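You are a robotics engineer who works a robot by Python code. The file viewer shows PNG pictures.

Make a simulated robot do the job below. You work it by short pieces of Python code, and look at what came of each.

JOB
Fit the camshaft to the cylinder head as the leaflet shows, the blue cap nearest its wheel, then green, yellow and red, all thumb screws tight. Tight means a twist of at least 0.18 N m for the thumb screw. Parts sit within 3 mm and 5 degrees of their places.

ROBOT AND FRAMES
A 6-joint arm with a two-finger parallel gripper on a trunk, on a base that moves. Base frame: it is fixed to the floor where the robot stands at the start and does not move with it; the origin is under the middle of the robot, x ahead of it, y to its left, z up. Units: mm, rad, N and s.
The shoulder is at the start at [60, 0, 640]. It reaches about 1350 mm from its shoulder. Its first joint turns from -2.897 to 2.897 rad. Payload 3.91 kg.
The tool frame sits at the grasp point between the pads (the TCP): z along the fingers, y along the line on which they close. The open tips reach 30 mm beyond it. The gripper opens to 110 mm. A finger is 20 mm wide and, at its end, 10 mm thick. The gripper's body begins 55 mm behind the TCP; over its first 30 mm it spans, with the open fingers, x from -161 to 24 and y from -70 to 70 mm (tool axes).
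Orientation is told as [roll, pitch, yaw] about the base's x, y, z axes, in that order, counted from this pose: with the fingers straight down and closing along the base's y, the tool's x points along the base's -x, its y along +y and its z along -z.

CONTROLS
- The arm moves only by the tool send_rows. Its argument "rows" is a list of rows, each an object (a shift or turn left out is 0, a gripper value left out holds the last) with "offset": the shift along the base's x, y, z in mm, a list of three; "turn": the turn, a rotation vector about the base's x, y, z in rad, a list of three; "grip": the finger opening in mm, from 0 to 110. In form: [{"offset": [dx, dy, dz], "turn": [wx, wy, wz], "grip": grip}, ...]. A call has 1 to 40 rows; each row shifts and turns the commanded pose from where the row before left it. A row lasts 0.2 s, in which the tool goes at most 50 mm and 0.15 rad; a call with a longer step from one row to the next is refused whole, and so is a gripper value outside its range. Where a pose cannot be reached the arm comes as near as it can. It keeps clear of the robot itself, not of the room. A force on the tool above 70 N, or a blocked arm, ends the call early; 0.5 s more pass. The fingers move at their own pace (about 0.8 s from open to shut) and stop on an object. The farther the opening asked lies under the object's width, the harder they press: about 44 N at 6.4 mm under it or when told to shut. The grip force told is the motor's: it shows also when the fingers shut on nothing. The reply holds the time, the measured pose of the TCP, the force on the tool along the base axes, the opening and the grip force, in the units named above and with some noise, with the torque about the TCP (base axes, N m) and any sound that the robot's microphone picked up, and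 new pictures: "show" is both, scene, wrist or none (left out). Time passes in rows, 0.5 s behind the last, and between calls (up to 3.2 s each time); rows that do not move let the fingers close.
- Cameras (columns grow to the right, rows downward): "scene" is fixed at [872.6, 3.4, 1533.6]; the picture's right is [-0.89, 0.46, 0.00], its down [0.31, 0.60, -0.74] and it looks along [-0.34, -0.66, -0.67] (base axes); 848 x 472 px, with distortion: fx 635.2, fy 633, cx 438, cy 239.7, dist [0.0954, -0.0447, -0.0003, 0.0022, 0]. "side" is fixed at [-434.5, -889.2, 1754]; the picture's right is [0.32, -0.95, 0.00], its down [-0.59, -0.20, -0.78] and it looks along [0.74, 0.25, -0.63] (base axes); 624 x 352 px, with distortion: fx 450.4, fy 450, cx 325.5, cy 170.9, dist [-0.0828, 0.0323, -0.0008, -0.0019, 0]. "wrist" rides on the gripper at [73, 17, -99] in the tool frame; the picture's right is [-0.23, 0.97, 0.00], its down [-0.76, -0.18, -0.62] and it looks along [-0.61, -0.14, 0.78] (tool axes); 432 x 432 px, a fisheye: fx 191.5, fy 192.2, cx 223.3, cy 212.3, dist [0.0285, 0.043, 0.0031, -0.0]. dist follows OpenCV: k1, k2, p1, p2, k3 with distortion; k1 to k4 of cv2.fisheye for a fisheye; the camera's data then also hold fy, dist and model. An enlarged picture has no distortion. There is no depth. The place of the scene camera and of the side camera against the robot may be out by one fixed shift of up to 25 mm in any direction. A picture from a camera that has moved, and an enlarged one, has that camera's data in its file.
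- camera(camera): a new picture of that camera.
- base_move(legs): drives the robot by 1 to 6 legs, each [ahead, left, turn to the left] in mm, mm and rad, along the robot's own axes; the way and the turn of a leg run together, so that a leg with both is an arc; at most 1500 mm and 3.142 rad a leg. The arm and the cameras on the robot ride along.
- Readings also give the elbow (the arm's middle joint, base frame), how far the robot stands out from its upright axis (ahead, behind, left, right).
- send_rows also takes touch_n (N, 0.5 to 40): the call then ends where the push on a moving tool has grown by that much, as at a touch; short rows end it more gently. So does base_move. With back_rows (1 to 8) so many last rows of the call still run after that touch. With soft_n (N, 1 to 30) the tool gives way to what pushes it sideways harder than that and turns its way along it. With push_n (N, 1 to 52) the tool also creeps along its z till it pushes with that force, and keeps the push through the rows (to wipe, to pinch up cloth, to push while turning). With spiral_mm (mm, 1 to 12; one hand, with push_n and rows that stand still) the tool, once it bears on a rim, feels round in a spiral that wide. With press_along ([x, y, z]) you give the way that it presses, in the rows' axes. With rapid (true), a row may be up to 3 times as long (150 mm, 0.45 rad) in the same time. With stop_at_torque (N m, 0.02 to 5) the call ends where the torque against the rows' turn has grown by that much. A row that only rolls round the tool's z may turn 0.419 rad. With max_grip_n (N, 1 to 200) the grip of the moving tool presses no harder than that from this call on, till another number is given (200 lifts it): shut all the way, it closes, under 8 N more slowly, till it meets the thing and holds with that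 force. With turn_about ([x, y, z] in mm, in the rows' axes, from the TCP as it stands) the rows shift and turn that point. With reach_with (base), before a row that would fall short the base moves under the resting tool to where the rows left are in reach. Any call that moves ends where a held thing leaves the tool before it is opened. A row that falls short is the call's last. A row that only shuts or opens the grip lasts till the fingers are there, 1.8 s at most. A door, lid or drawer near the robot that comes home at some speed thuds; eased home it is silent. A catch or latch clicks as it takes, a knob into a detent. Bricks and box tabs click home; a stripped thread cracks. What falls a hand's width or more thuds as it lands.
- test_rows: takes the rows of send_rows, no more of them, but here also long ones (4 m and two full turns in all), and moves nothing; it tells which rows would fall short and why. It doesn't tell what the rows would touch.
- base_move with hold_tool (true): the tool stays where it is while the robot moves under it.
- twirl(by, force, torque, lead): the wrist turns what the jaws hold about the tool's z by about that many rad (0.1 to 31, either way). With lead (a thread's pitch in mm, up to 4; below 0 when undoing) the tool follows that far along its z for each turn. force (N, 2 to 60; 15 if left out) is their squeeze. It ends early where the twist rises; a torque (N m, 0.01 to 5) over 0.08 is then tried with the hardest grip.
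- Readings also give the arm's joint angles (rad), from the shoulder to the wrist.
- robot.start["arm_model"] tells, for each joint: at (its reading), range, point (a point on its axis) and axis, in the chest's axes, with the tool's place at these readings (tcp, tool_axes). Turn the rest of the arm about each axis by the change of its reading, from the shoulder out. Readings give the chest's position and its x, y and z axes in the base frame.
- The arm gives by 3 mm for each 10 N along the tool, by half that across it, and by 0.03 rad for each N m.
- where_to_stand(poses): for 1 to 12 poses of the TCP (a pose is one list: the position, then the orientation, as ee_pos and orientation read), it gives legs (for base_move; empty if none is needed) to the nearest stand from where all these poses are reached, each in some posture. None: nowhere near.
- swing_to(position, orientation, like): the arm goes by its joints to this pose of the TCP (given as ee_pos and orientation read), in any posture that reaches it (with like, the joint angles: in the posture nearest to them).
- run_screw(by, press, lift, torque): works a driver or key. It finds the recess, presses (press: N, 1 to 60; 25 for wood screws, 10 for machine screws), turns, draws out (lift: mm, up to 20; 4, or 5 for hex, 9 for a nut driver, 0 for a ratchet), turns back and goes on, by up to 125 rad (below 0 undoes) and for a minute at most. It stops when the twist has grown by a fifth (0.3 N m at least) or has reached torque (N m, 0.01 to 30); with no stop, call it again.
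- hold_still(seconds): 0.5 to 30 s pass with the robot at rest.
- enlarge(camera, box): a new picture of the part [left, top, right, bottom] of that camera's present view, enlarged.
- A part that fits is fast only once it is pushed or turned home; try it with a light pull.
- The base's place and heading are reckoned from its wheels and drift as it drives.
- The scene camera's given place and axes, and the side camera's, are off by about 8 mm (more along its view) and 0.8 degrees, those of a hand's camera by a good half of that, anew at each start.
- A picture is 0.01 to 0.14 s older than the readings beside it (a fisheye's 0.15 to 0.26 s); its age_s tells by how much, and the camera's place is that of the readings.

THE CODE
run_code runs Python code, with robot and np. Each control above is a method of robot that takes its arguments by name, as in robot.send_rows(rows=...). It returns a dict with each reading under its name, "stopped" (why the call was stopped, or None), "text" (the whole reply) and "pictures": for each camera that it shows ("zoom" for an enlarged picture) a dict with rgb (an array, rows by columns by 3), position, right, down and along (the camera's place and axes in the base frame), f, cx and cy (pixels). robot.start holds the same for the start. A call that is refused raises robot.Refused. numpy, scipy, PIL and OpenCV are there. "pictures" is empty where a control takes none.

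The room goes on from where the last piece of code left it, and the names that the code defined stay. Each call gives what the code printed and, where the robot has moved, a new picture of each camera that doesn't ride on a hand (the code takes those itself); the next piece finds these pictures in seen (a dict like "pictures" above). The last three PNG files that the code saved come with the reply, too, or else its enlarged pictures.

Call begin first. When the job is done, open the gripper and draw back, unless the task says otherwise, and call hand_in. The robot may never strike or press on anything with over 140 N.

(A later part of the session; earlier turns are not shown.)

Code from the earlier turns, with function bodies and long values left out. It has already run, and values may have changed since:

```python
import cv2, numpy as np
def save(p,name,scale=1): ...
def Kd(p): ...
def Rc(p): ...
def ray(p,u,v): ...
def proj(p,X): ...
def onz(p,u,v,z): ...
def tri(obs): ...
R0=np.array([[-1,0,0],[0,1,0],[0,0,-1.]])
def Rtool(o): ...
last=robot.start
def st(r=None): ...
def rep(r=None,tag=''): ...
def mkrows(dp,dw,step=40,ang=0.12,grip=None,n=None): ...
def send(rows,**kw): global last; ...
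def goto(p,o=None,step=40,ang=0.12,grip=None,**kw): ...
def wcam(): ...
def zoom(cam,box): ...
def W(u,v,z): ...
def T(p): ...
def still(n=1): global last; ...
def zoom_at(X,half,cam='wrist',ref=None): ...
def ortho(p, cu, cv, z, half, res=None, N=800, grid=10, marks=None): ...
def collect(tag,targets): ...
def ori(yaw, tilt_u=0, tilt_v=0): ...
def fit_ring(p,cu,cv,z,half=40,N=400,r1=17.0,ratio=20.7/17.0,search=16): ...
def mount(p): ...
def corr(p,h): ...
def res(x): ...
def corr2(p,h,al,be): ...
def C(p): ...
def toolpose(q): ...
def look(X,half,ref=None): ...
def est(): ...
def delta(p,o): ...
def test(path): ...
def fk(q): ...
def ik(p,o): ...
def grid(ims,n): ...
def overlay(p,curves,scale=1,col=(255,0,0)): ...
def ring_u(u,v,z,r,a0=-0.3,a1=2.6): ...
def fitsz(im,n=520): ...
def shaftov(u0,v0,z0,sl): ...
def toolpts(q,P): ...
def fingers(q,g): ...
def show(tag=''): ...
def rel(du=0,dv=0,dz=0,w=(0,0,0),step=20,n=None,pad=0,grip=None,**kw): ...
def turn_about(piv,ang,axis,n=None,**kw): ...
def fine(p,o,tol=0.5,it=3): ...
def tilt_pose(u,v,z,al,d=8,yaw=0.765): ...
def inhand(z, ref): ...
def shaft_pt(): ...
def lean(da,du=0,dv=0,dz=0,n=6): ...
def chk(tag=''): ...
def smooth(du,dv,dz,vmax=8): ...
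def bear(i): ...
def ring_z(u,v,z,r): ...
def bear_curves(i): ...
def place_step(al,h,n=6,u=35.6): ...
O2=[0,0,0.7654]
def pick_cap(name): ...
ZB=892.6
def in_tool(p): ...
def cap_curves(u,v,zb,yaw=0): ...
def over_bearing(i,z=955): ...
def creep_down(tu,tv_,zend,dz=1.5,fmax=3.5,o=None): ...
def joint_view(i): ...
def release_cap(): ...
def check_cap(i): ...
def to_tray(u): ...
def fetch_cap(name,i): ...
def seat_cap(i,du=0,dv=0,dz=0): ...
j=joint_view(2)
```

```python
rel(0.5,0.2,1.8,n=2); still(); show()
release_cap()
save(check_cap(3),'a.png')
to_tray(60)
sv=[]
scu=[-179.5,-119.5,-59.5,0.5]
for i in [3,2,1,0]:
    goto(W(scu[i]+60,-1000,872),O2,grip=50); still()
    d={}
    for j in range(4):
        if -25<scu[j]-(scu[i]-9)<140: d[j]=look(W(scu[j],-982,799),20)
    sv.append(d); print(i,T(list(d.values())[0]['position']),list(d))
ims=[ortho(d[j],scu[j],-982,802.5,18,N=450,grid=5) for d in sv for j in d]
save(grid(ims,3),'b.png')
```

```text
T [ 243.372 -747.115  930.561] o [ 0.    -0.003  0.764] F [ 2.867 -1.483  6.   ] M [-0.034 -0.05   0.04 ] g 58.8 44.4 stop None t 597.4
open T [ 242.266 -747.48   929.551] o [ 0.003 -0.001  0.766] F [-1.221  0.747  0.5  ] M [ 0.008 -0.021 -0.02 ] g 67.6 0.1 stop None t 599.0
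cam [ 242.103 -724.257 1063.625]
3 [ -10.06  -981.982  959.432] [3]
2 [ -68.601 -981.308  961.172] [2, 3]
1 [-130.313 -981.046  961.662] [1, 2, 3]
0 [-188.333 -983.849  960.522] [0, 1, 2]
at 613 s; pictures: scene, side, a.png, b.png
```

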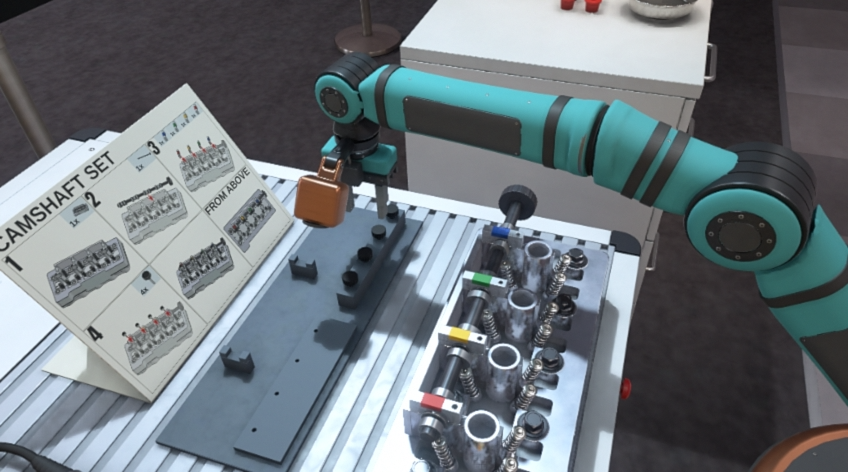

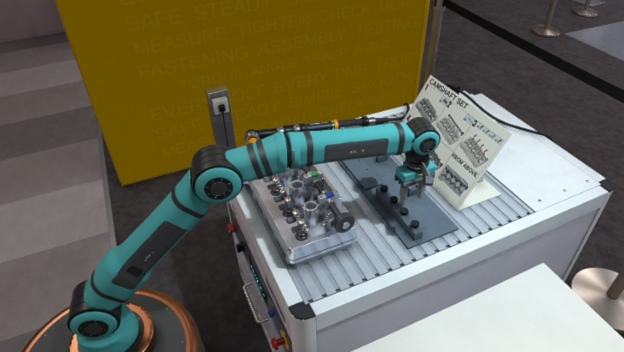

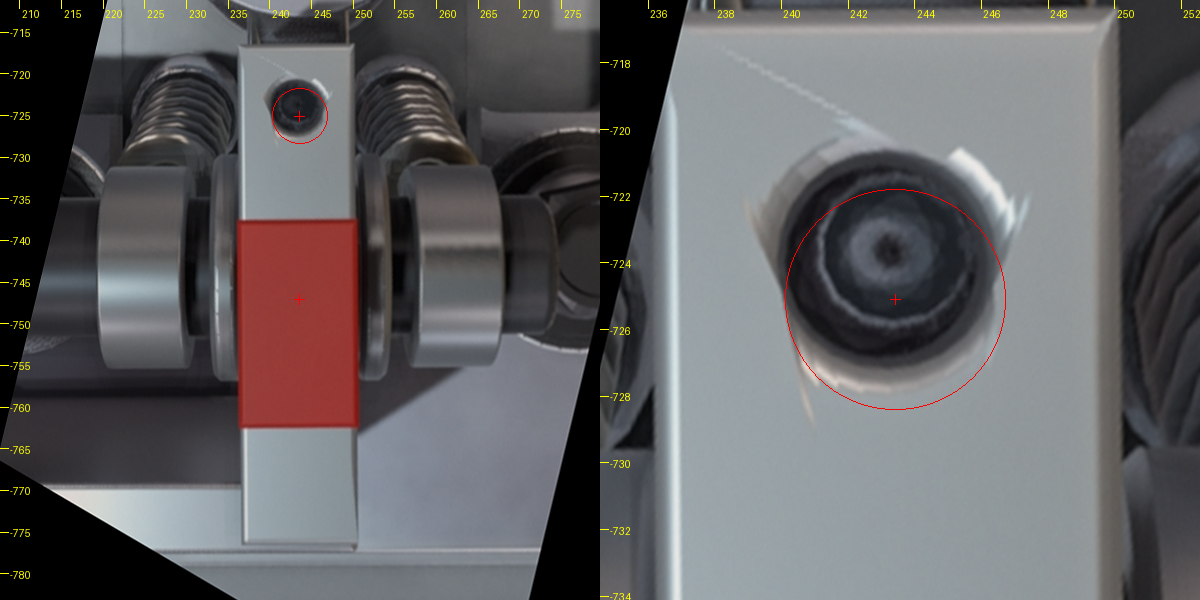

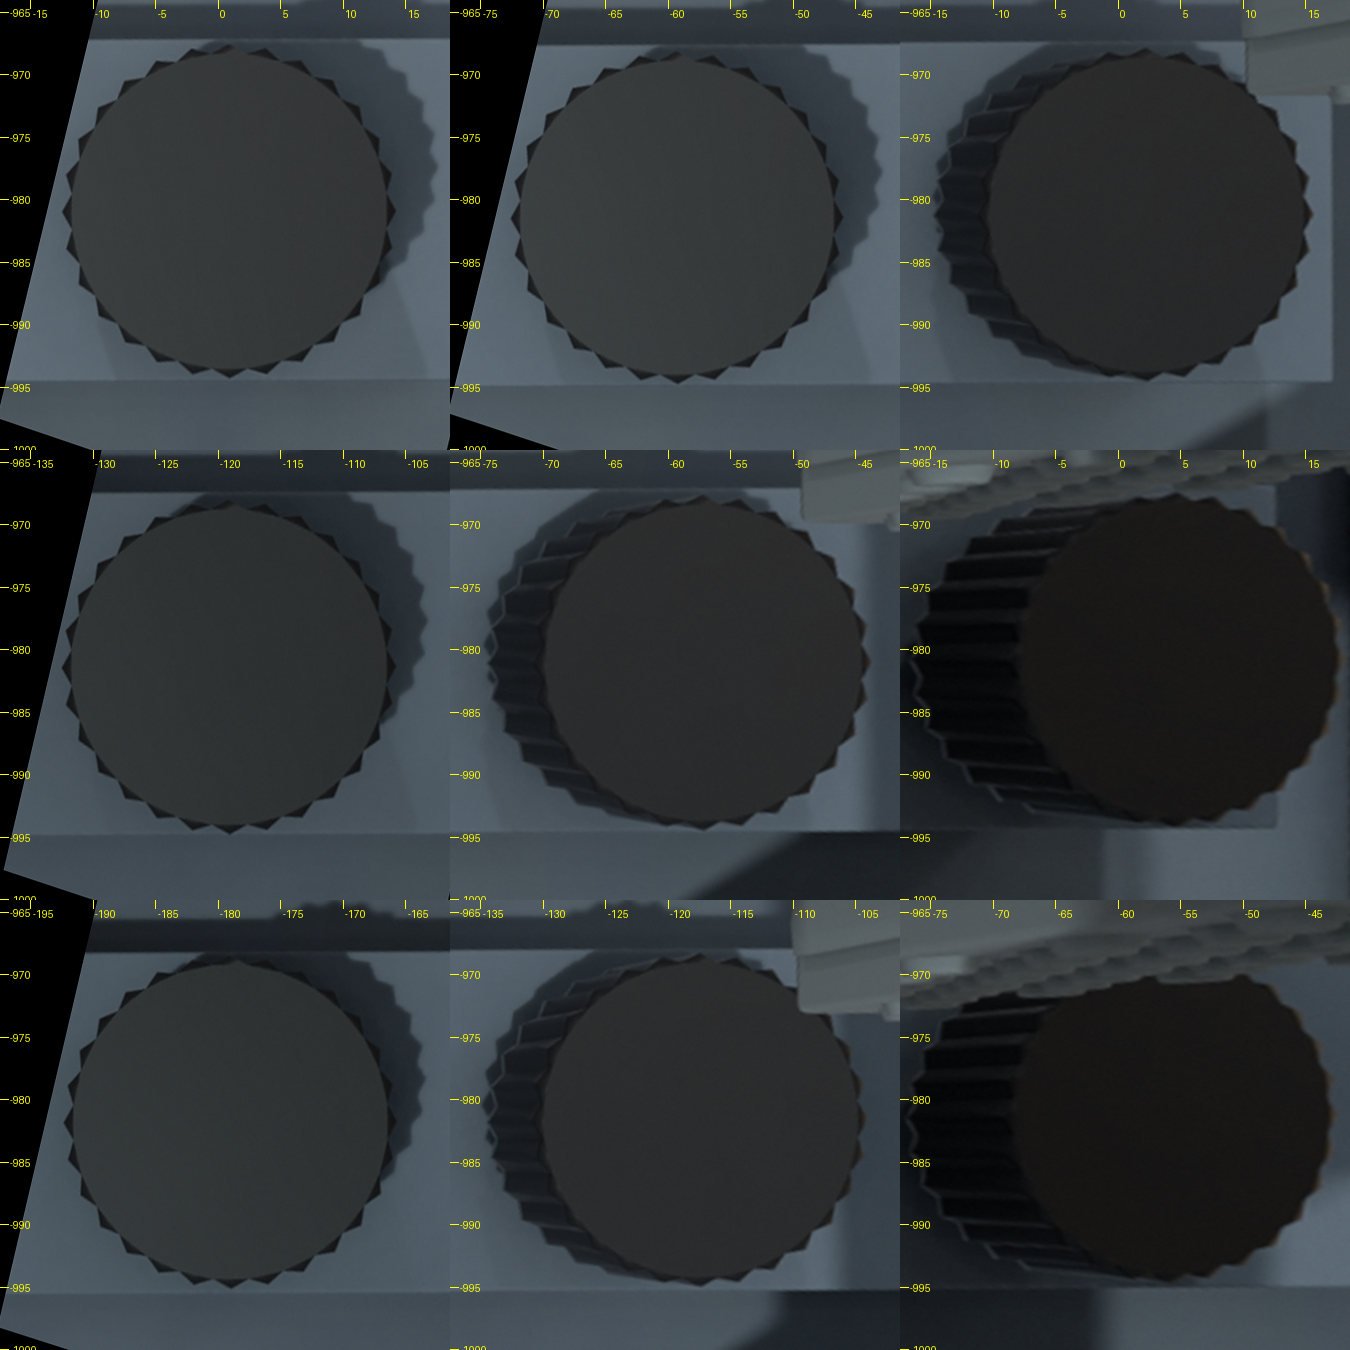

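```python
SCR=[(-179.3,-981.9),(-119.5,-981.5),(-59.5,-981.3),(0.5,-981.0)]
def pick_screw(k,zg=828.3):
    u,v=SCR[k]
    goto(W(u,v,865),O2,grip=38)
    goto(W(u,v,845),O2,step=10)
    goto(W(u,v,zg),O2,step=4,touch_n=5)
    fine(W(u,v,zg),O2,tol=0.45,it=5); show('at screw')
    send([{'grip':0}],max_grip_n=200); still(); p,o=show('closed')
    za=zoom('wrist',[195,150,265,220])
    rel(0,0,12,n=5,touch_n=10); show('lift')
    rel(0,0,40,n=12,touch_n=10); still(); show('lift')
    zb=zoom('wrist',[195,130,265,200]); zc=zoom('wrist',[195,150,265,220])
    return za,zb,zc,p
za,zb,zc,pg=pick_screw(3)
save(grid([za['rgb'],zb['rgb'],zc['rgb']],3),'a.png',1.4)
save(robot.enlarge(camera='scene',box=[310,215,390,295])['pictures']['zoom'],'b.png')
save(robot.enlarge(camera='side',box=[365,155,415,205])['pictures']['zoom'],'c.png',1.5)
```

```text
at screw T [   0.97  -981.191  827.49 ] o [ 0.002 -0.008  0.768] F [-0.642  0.196  0.4  ] M [-0.007  0.007 -0.01 ] g 37.8 0.1 stop None t 620.2
closed T [   1.235 -981.543  826.776] o [ 0.004 -0.008  0.768] F [-0.163  0.845 -0.1  ] M [-0.021 -0.022 -0.03 ] g 24.3 43.1 stop None t 621.3
lift T [   0.92  -980.982  839.143] o [ 0.003 -0.007  0.766] F [-0.428  0.131 -1.3  ] M [ 0.028  0.015 -0.02 ] g 24.3 44.2 stop None t 622.7
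lift T [  -0.175 -980.993  878.413] o [ 0.003 -0.008  0.766] F [-0.065 -0.214 -0.3  ] M [ 0.014  0.    -0.02 ] g 24.3 43.6 stop None t 626.1
at 626 s; pictures: scene, side, a.png, b.png, c.png
```

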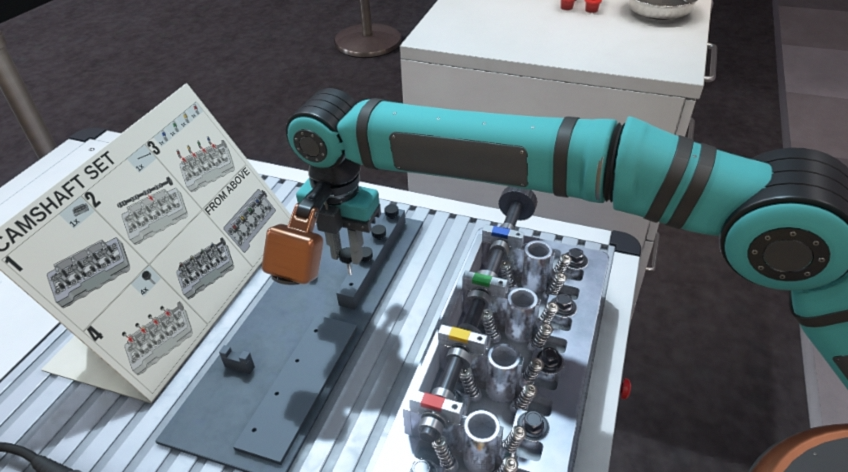

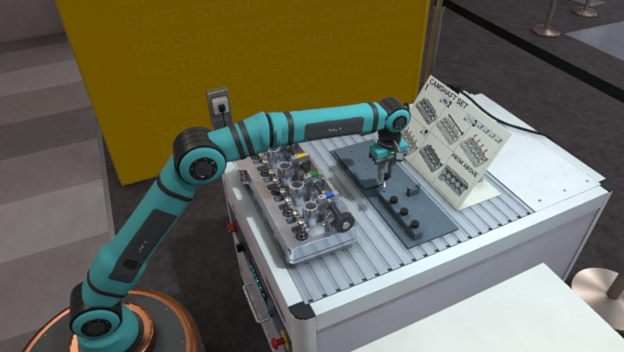

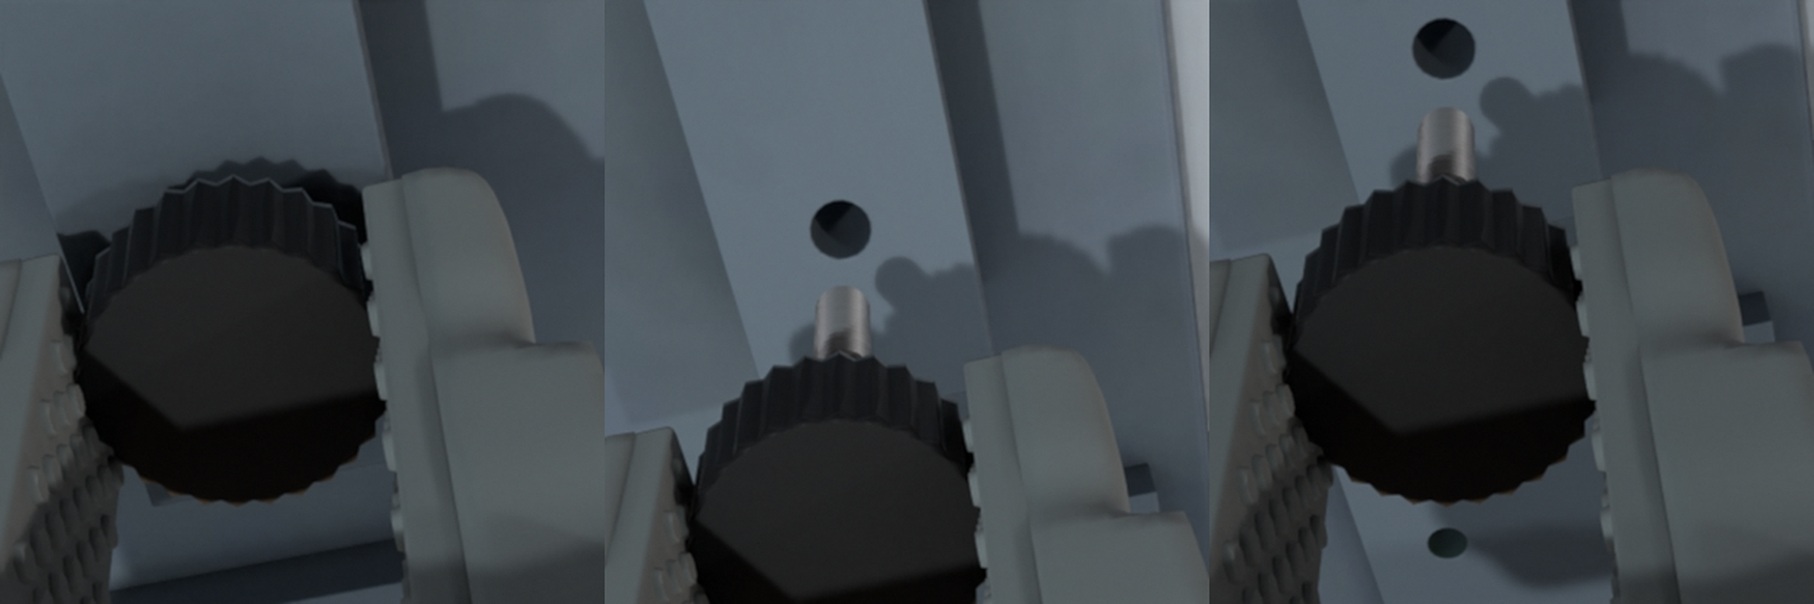

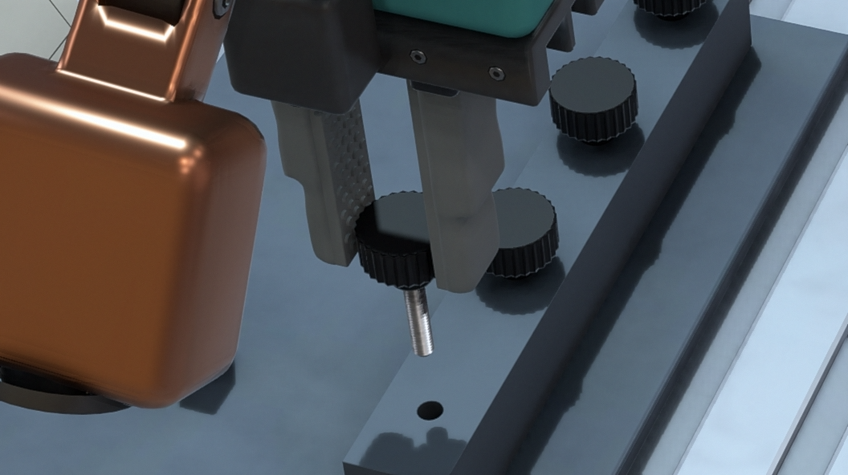

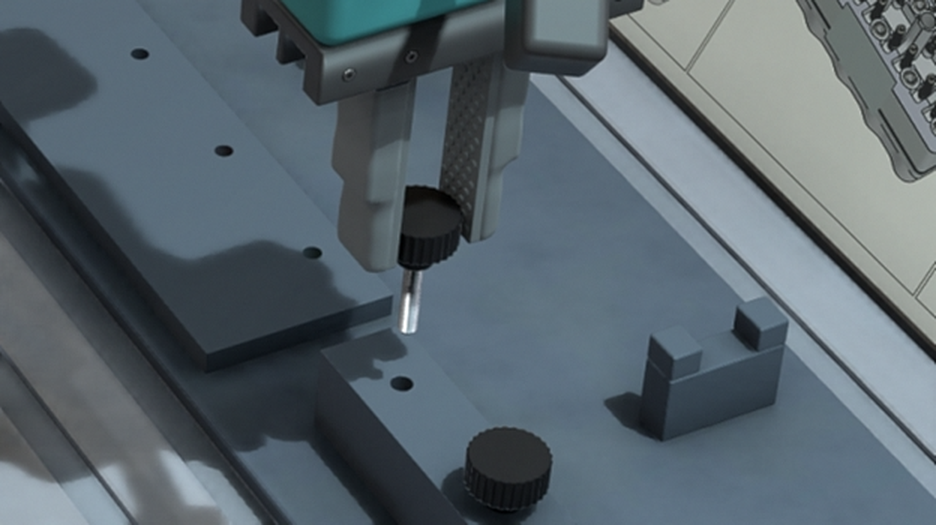

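```python
ZC=ZB+21.8
def hole(i):
    u,v=bear(i); return np.array([u-0.12-0.2,v+22+0.1])
def screw_over(i,z=1000):
    u,v=hole(i); p=T(est()[0])
    goto(W(p[0],p[1],925),O2,step=25)
    goto(W(p[0],-900,1020),O2,step=30)
    goto(W(u,v,1020),O2,step=30)
    goto(W(u,v,z),O2,step=8); still()
screw_over(0); show()
def screw_pics(i,ztop=-19.5,ztip=-64):
    zk=zoom('wrist',[200,150,265,215]); zt=zoom('wrist',[218,140,250,172])
    u,v=hole(i)
    save(grid([ortho(in_tool(zk),0,0,ztop,16,N=600,grid=2,marks=[(0,0,12.3)]),ortho(in_tool(zt),0,0,ztip,10,N=600,grid=2,marks=[(0,0,2.9)]),ortho(C(zt),u,v,ZC,10,N=600,grid=2,marks=[(u,v,3.3)])],3),'a.png')
screw_pics(0)
save(robot.enlarge(camera='side',box=[300,155,350,205])['pictures']['zoom'],'c.png',1.5)
```

```text
T [ -63.079 -725.829 1000.002] o [ 0.003 -0.004  0.768] F [-0.149  0.279 -0.9  ] M [ 0.008 -0.035  0.02 ] g 24.3 43.6 stop None t 632.6
at 633 s; pictures: scene, side, a.png, c.png
```

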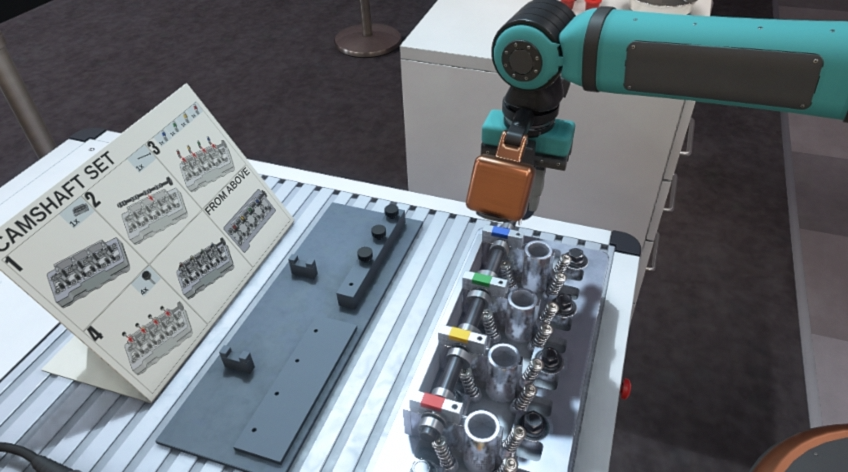

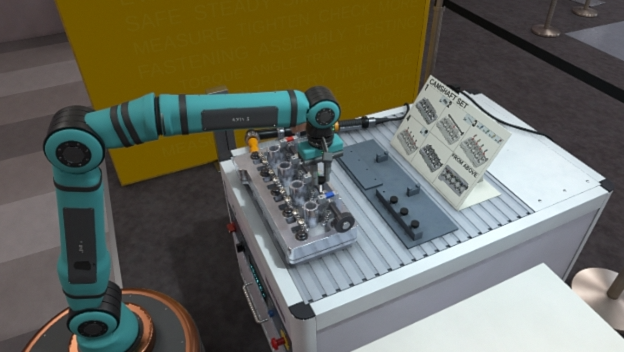

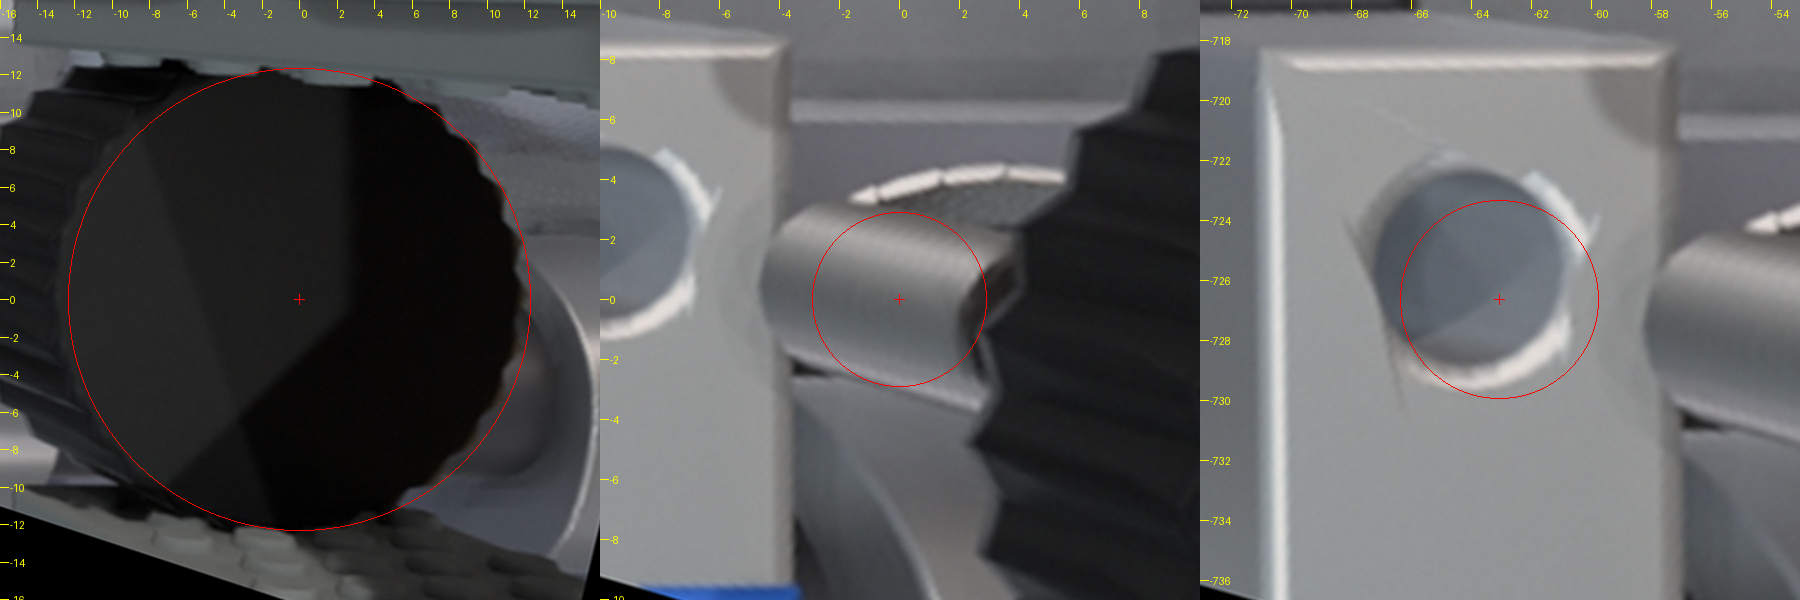

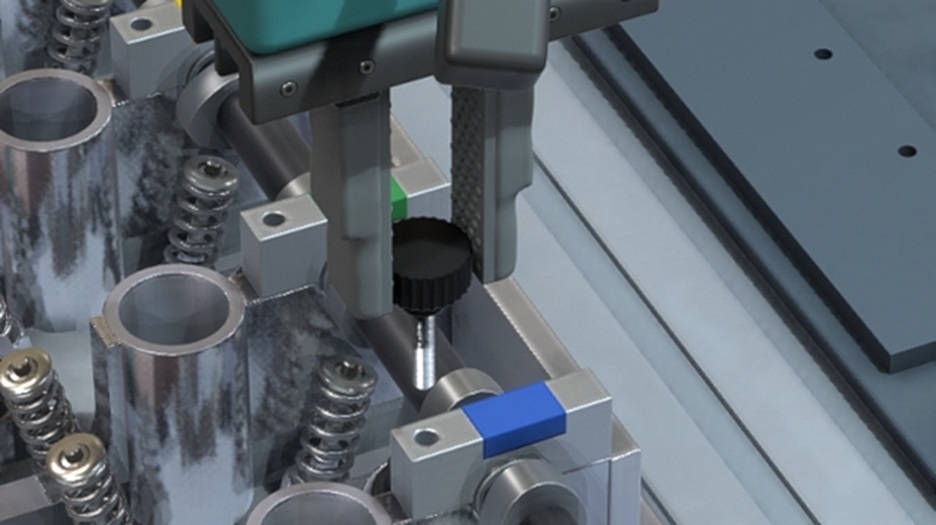

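```python
def edge_img(im):
    g=np.log(cv2.GaussianBlur(im.astype(np.float32),(0,0),1.5)+25)
    gx=cv2.Sobel(g,cv2.CV_32F,1,0);gy=cv2.Sobel(g,cv2.CV_32F,0,1)
    return np.sqrt(np.sqrt((gx**2+gy**2).sum(2)))
def cap_shot(i):
    u,v=hole(i); z=look(W(u-3,v-4,ZC),19)
    return z,ortho(z,u,v,ZC,20,N=800,grid=0)     # 0.05 mm / px
def px(du,dv): return int(round(400+du/0.05)),int(round(400-dv/0.05))
def match_cap(o,ref):
    a,b=edge_img(o),edge_img(ref); m=50; tot=0
    for (u0,u1,v0,v1) in [(-9,-4.5,3,10),(-9,-4.5,-16,-11)]:
        x0,y1=px(u0,v0);x1,y0=px(u1,v1)
        tot=tot+cv2.matchTemplate(a[y0-m:y1+m,x0-m:x1+m],b[y0:y1,x0:x1],cv2.TM_CCOEFF_NORMED)
    iy,ix=np.unravel_index(tot.argmax(),tot.shape)
    return np.array([(ix-m)*0.05,-(iy-m)*0.05]),tot.max()/2
def find_hole(i,z):
    u,v=hole(i); r=fit_ring(z,u,v,ZC,half=8,N=320,r1=3.25,ratio=None,search=2.0); return np.array(r[:2]),r[2]
def tip_err(i,tip):
    z,o=cap_shot(i); sh,sc_=match_cap(o,REF['o'])
    p,Rt=toolpose(z); t=T(p+Rt@R0.T@W(*tip)@np.eye(3)) if False else T(p+Rt@np.array([-tip[0],tip[1],-tip[2]]))
    return np.r_[REF['h']+sh-t[:2],t[2]-ZC],sc_,o
REF={}
def set_ref(i):
    z,o=cap_shot(i); h,r=find_hole(i,z); REF.update(o=o,h=h); print('hole',h,r); return o
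o=set_ref(0); tip=(-0.8,0.0,-66.5)
def servo_down(i,tip,hs,tol=0.3):
    ims=[]
    for h in hs:
        for k in range(7):
            e,sc_,o=tip_err(i,tip)
            print('h %.1f err %.2f %.2f score %.2f F'%(e[2],e[0],e[1],sc_),T(last['wrist_force']))
            if np.hypot(e[0],e[1])<tol and abs(e[2]-h)<1: break
            rel(e[0]*0.7,e[1]*0.7,(h-e[2])*(1 if abs(h-e[2])>1 else 0),step=3,touch_n=3)
        ims.append(o[::2,::2])
    return ims
ims=servo_down(0,tip,[8,3])
save(grid([o[::2,::2]]+ims,3),'a.png')
save(robot.enlarge(camera='side',box=[305,175,345,210])['pictures']['zoom'],'c.png',1.5)
```

```text
hole [ -64.118 -725.603] 3.231075812989643
h 19.1 err -0.48 0.02 score 0.99 F [-0.149  0.279 -0.9  ]
h 8.8 err 0.10 -0.14 score 0.98 F [ 0.138  0.145 -0.8  ]
h 8.8 err 0.10 -0.14 score 0.98 F [ 0.138  0.145 -0.8  ]
h 2.7 err -0.42 -0.31 score 0.95 F [ 0.504 -0.341  0.2  ]
h 2.7 err 0.73 -0.39 score 0.92 F [ 0.047  0.921 -0.1  ]
h 2.6 err 0.70 -0.40 score 0.92 F [-0.413 -0.435 -0.3  ]
h 2.8 err 0.16 -0.28 score 0.91 F [0.421 0.152 0.8  ]
h 2.8 err -0.51 -0.15 score 0.92 F [-0.5    0.199 -0.4  ]
h 2.9 err -0.16 0.26 score 0.93 F [-0.848 -0.022 -0.2  ]
at 637 s; pictures: scene, side, a.png, c.png
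```

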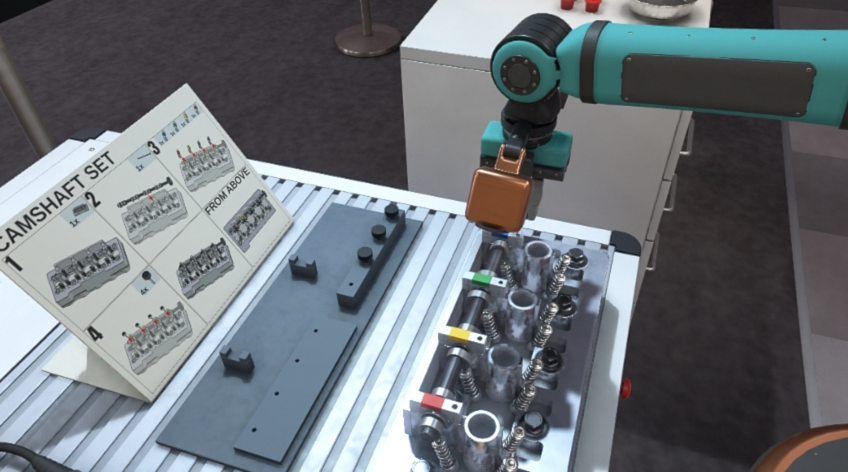

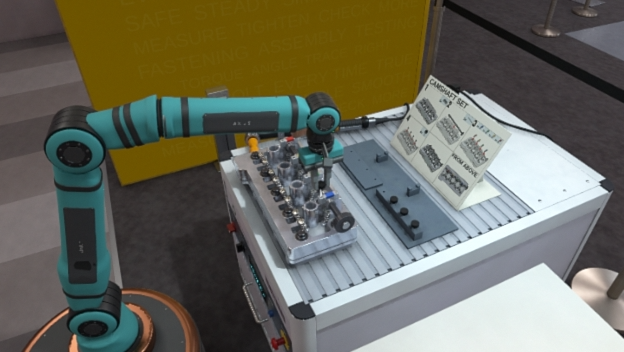

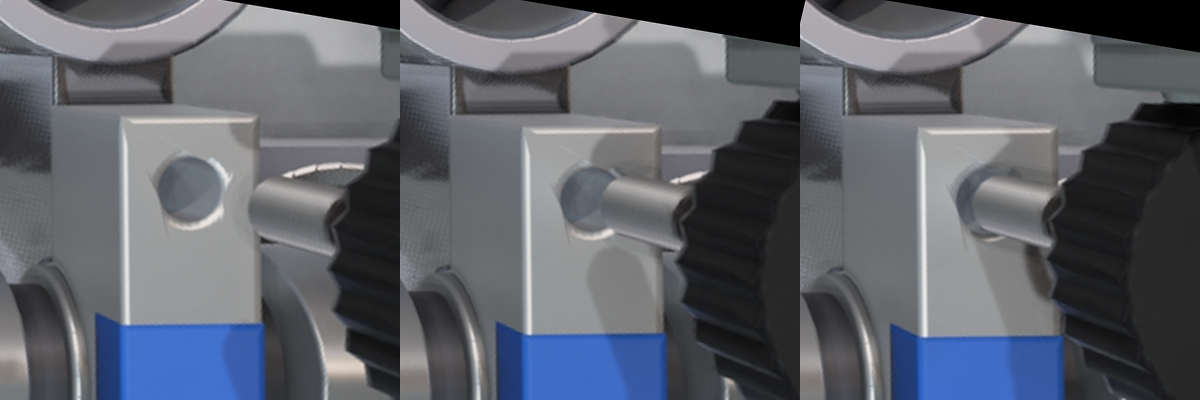

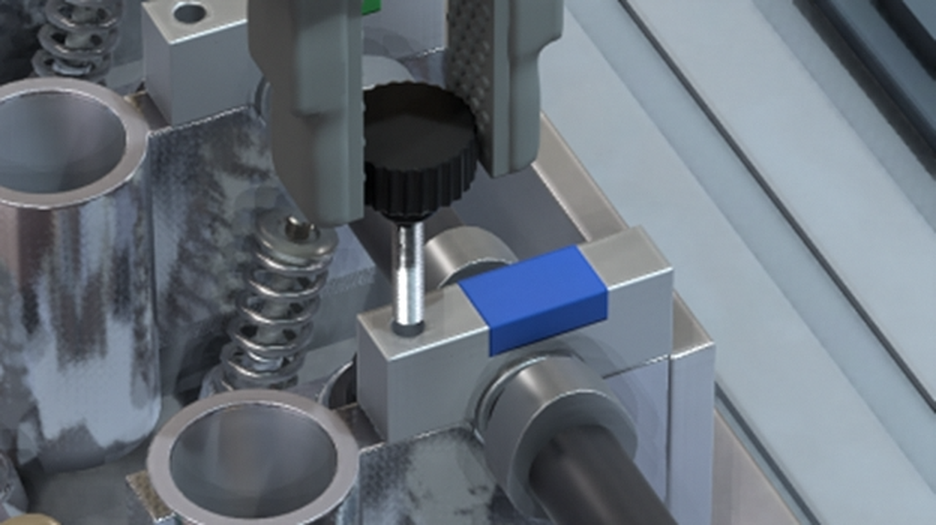

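```python
def feed(i,tip,hend=-26,fmax=3.0):
    for k in range(40):
        e,sc_,o=tip_err(i,tip); F=T(last['wrist_force'])
        print('h %.1f err %.2f %.2f score %.2f F'%(e[2],e[0],e[1],sc_),F)
        if F[2]>fmax or e[2]<hend: break
        if e[2]>-4:
            rel(np.clip(e[0]*0.6,-.5,.5),np.clip(e[1]*0.6,-.5,.5),-1.3,n=2)
        else:
            g=0.4 if sc_>0.6 else 0
            rel(np.clip(e[0]*g+F[0]*0.08,-.4,.4),np.clip(e[1]*g+F[1]*0.08,-.4,.4),-2.5 if e[2]>-18 else -1.2,n=2)
    return e
e=feed(0,tip); show()
save(robot.enlarge(camera='side',box=[305,175,345,210])['pictures']['zoom'],'c.png',1.5)
```

```text
h 2.9 err -0.16 0.26 score 0.93 F [-0.627 -0.37   0.3  ]
h 2.3 err 0.33 0.71 score 0.92 F [ 0.5   -0.199 -0.9  ]
h 0.2 err -0.83 0.16 score 0.97 F [ 0.794 -0.616 -0.9  ]
h -2.6 err -0.99 -0.16 score 0.96 F [ 0.932 -0.471 -0.5  ]
h -2.5 err 0.46 -0.10 score 0.93 F [-0.642  0.196 -0.4  ]
h -4.4 err 0.63 -0.41 score 0.91 F [ 0.072 -0.069 -0.4  ]
h -6.7 err 0.20 -0.03 score 0.93 F [ 0.91   0.377 -0.9  ]
h -8.9 err -0.04 0.35 score 0.92 F [1.182 0.808 0.1  ]
h -10.6 err 0.02 0.41 score 0.87 F [ 0.71  -0.123 -1.   ]
h -13.9 err -0.39 -0.02 score 0.82 F [-0.638  0.055  0.6  ]
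h -15.9 err -0.34 -0.04 score 0.79 F [0.047 0.921 0.2  ]
h -18.4 err -0.47 0.72 score 0.82 F [-0.823 -1.011 -0.8  ]
h -19.9 err -0.30 -0.07 score 0.55 F [-0.66  -1.856 -0.4  ]
h -20.0 err 0.58 -0.26 score 0.33 F [-0.182 -1.207  0.7  ]
h -21.6 err -0.30 -0.13 score 0.37 F [ 0.638 -0.055  1.7  ]
h -21.7 err -0.30 0.48 score 0.33 F [ 1.312 -1.523  3.3  ]
 T [ -63.774 -726.852  959.205] o [-0.001 -0.011  0.769] F [ 1.312 -1.523  3.3  ] M [-0.089 -0.123  0.   ] g 24.3 43.7 stop None t 647.2
at 647 s; pictures: scene, side, c.png
```

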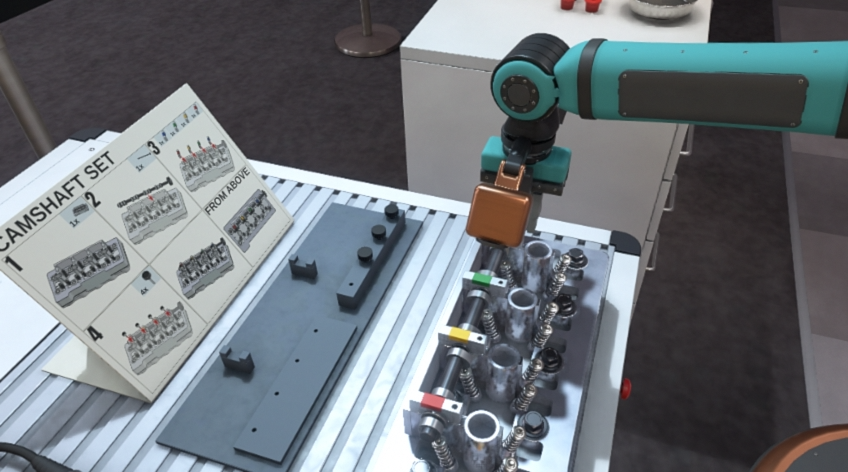

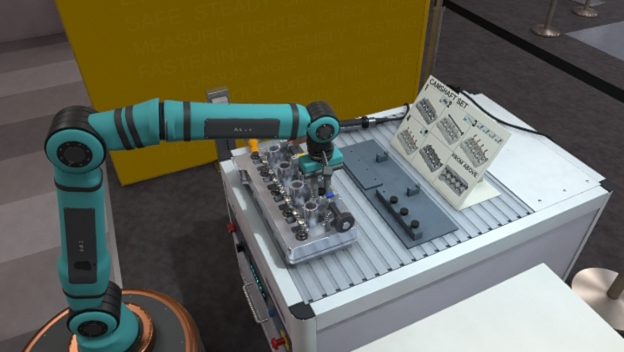

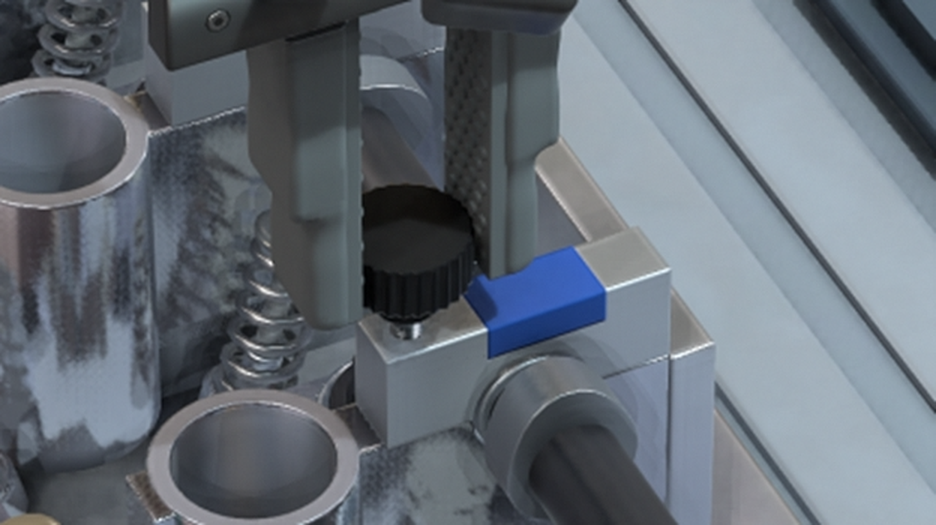

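```python
rel(0,0,0.8); send([{'grip':33}]); show('open')
u,v=hole(0)
fine(W(u-0.3,v,959.6),O2,tol=0.4,it=4); p,o=show()
def knob_pic(ztop_world):
    p=T(est()[0]); zt=ztop_world-p[2]
    zk=zoom('wrist',[200,150,265,215]); q=in_tool(zk)
    return ortho(q,0,0,zt,16,N=640,grid=2,marks=[(0,0,12.3),(0,0,12.95)])
im=knob_pic(939.7); save(np.clip((im/255.)**0.6*255,0,255).astype(np.uint8),'a.png')
```

```text
open T [ -63.603 -726.939  959.189] o [ 0.001 -0.004  0.767] F [-0.645  0.337  0.9  ] M [-0.008  0.021  0.04 ] g 33.2 0.1 stop None t 648.8
 T [ -62.934 -726.233  958.748] o [0.003 0.003 0.766] F [-0.797  0.758 -0.4  ] M [-0.014 -0.014  0.   ] g 33.2 0.1 stop None t 650.8
at 651 s; pictures: scene, side, a.png
```

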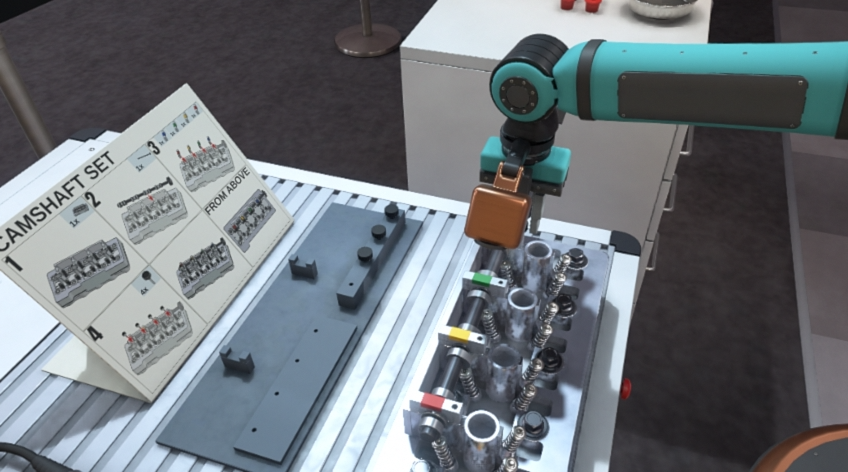

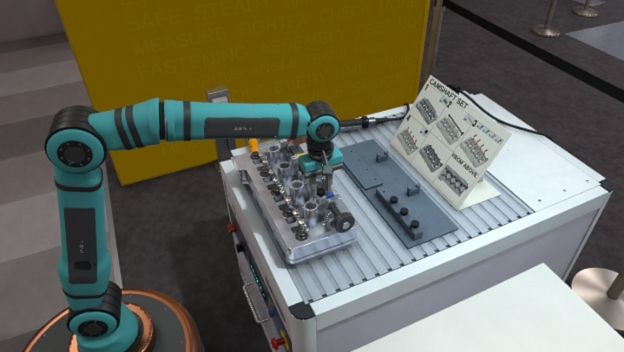

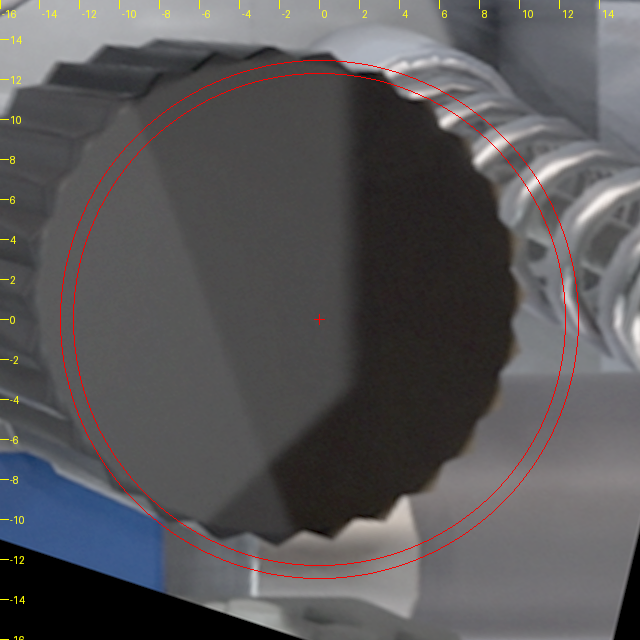

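```python
save(robot.enlarge(camera='side',box=[305,175,345,210])['pictures']['zoom'],'c.png',1.5)
ims=[np.clip((knob_pic(z)/255.)**0.6*255,0,255).astype(np.uint8) for z in(938,936.5)]
save(grid(ims,2),'a.png')
```

```text
at 651 s; pictures: c.png, a.png
```

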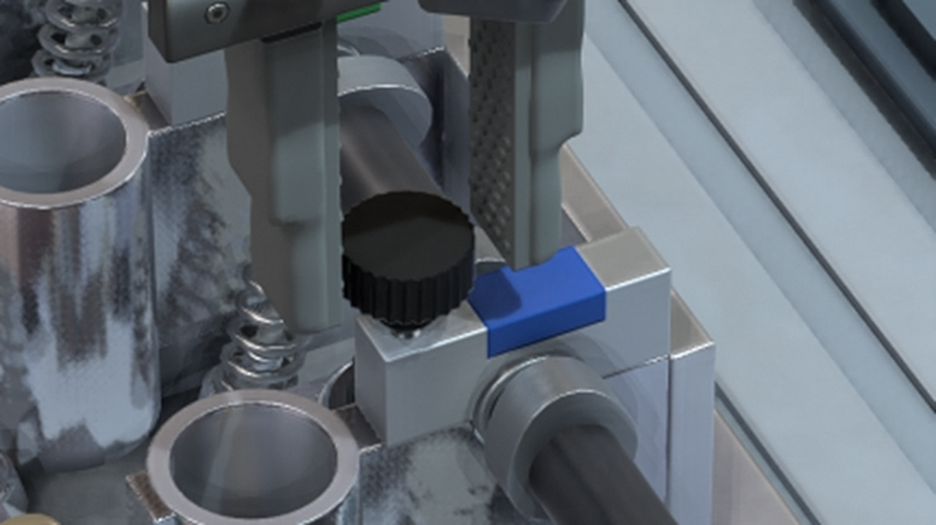

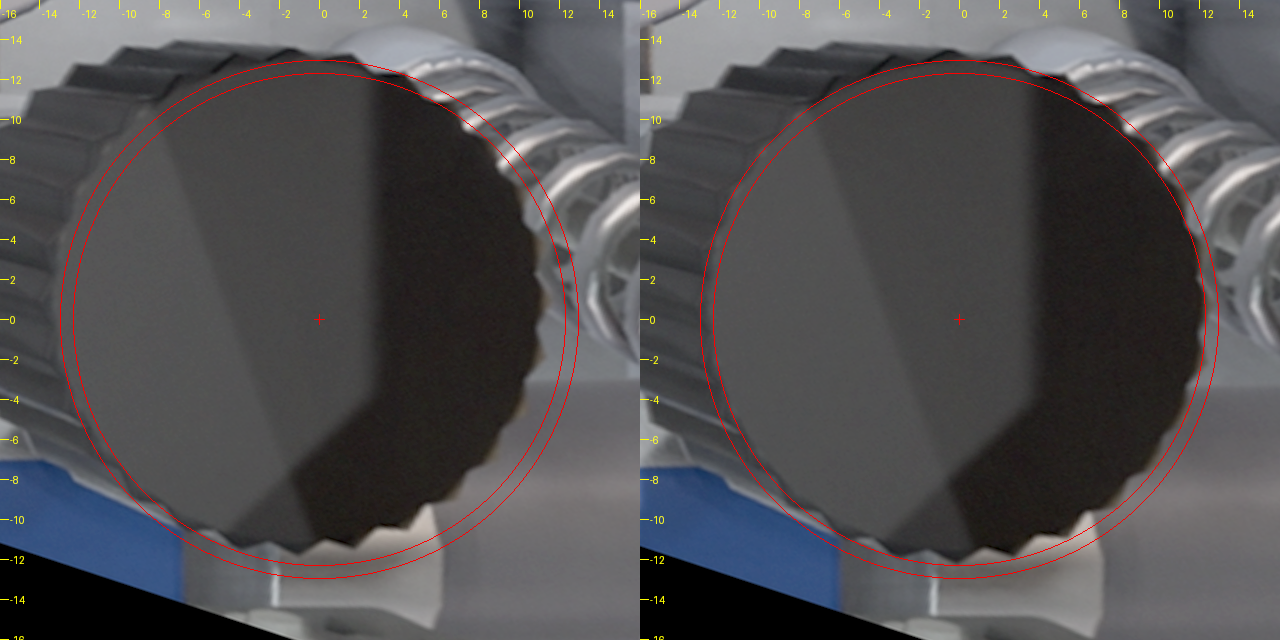

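```python
def gam(im): return np.clip((im/255.)**0.6*255,0,255).astype(np.uint8)
rel(-0.8,0.6,-0.8,n=2); show()
im0=gam(knob_pic(938))
send([{'grip':0}],max_grip_n=15); still(); show('closed')
rel(0,0,-1.0); still(); show('push')
print([l for l in last['text'].split('\n') if 'allow' in l])
r=robot.twirl(by=12.5,force=15,torque=0.25,lead=1.0); last=r; print(r['text']); show()
save(im0,'a.png')
save(robot.enlarge(camera='side',box=[305,175,345,210])['pictures']['zoom'],'c.png',1.5)
```

```text
T [ -64.378 -725.937  958.54 ] o [0.003 0.003 0.768] F [-0.548 -0.721  1.1  ] M [ 0.014 -0.014 -0.01 ] g 33.2 0.0 stop None t 651.5
closed T [ -63.772 -726.636  959.186] o [0.001 0.    0.767] F [ 2.109 -2.281 -1.3  ] M [-0.014 -0.014 -0.02 ] g 24.8 12.7 stop None t 653.0
push T [ -63.793 -726.678  959.209] o [0.001 0.    0.767] F [ 2.848 -3.535  3.   ] M [-0.02 -0.05  0.04] g 24.8 12.6 stop None t 653.8
[]
clock: 692.4
ee_pos: [456.4, -570.1, 957.2]
orientation: [0.007, 0.002, -2.316]
wrist_force: [0.2, 0.2, 0.3]
mean force: [0.29, -0.92, 0.16]
moment: [0.04, -0.04, -0.03]
grip_width: 39.0
grasp_force: 0.0
joint angles: [0.967, 0.159, 0.0, 1.595, 0.005, 1.375, 1.351]
elbow: [141.8, -113.4, 1216.3]
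robot x, y, heading: [-0.7, 1.6, 0.004]
stands out: [543.0, 305.0, 305.0, 708.0]
chest position: [61.8, -4.2, 640.5]
chest axes: [[1.0, 0.0001, -0.0033], [-0.0001, 1.0, 0.0043], [0.0033, -0.0043, 1.0]]
fingers rolled: 12.497
strokes: 5
 T [ -62.809 -726.469  956.579] o [ 0.008  0.002 -2.317] F [0.283 0.007 0.3  ] M [ 0.001 -0.057 -0.03 ] g 39.0 0.0 stop None t 692.4
at 692 s; pictures: scene, side, a.png, c.png
```

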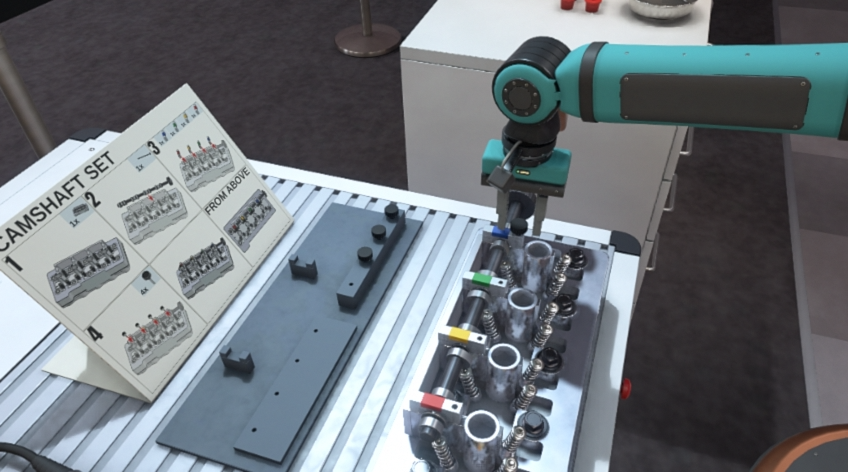

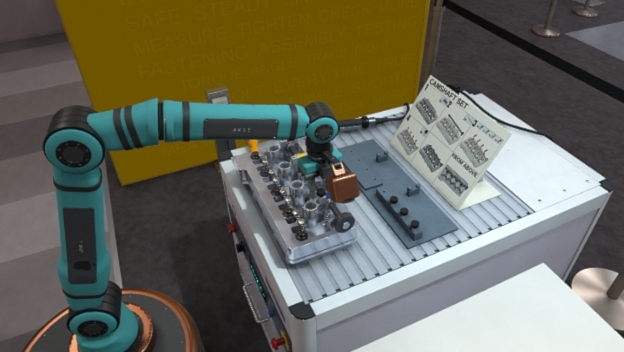

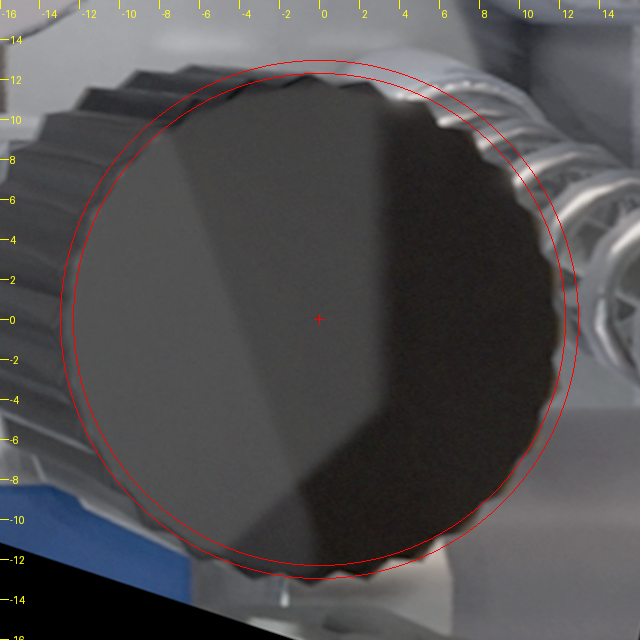

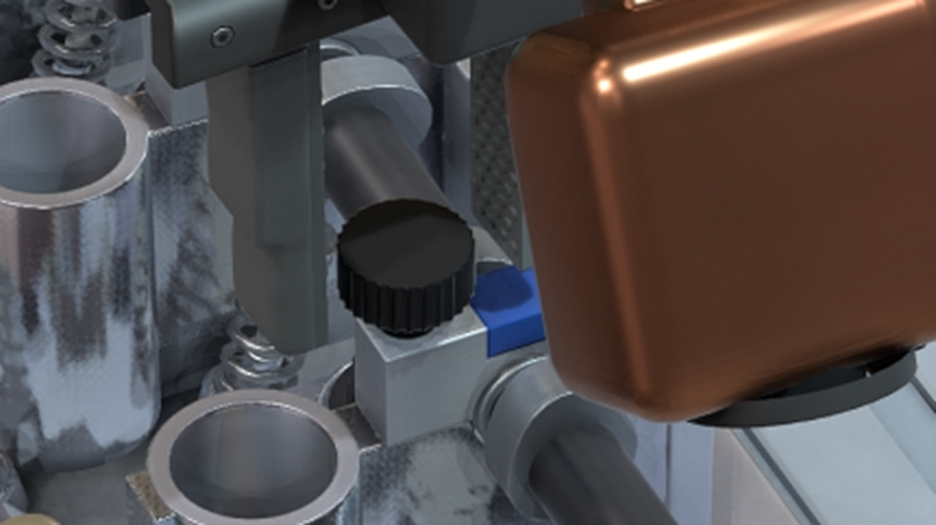

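```python
def tw(by,force=15,torque=0.25,lead=1.0):
    global last
    last=robot.twirl(by=by,force=force,torque=torque,lead=lead)
    std=('clock','ee_pos','orientation','wrist_force','grip_width','grasp_force','joint angles','elbow','robot x','stands out','chest','moment','mean force')
    print([l for l in last['text'].split('\n') if not l.startswith(std)]); show('twirl')
tw(31)
save(robot.enlarge(camera='side',box=[305,175,345,210])['pictures']['zoom'],'c.png',1.5)
save(robot.enlarge(camera='scene',box=[480,200,550,260])['pictures']['zoom'],'b.png')
```

```text
['fingers rolled: 14.486', 'strokes: 7', 'stopped: the twist at the wrist rose to the torque asked for']
twirl T [ -63.522 -727.774  953.185] o [ 0.004 -0.002 -1.205] F [ 0.515 -0.765  0.2  ] M [ 0.028  0.001 -0.04 ] g 39.2 0.1 stop the twist at the wrist rose to the torque asked for t 761.0
at 761 s; pictures: scene, side, c.png, b.png
```

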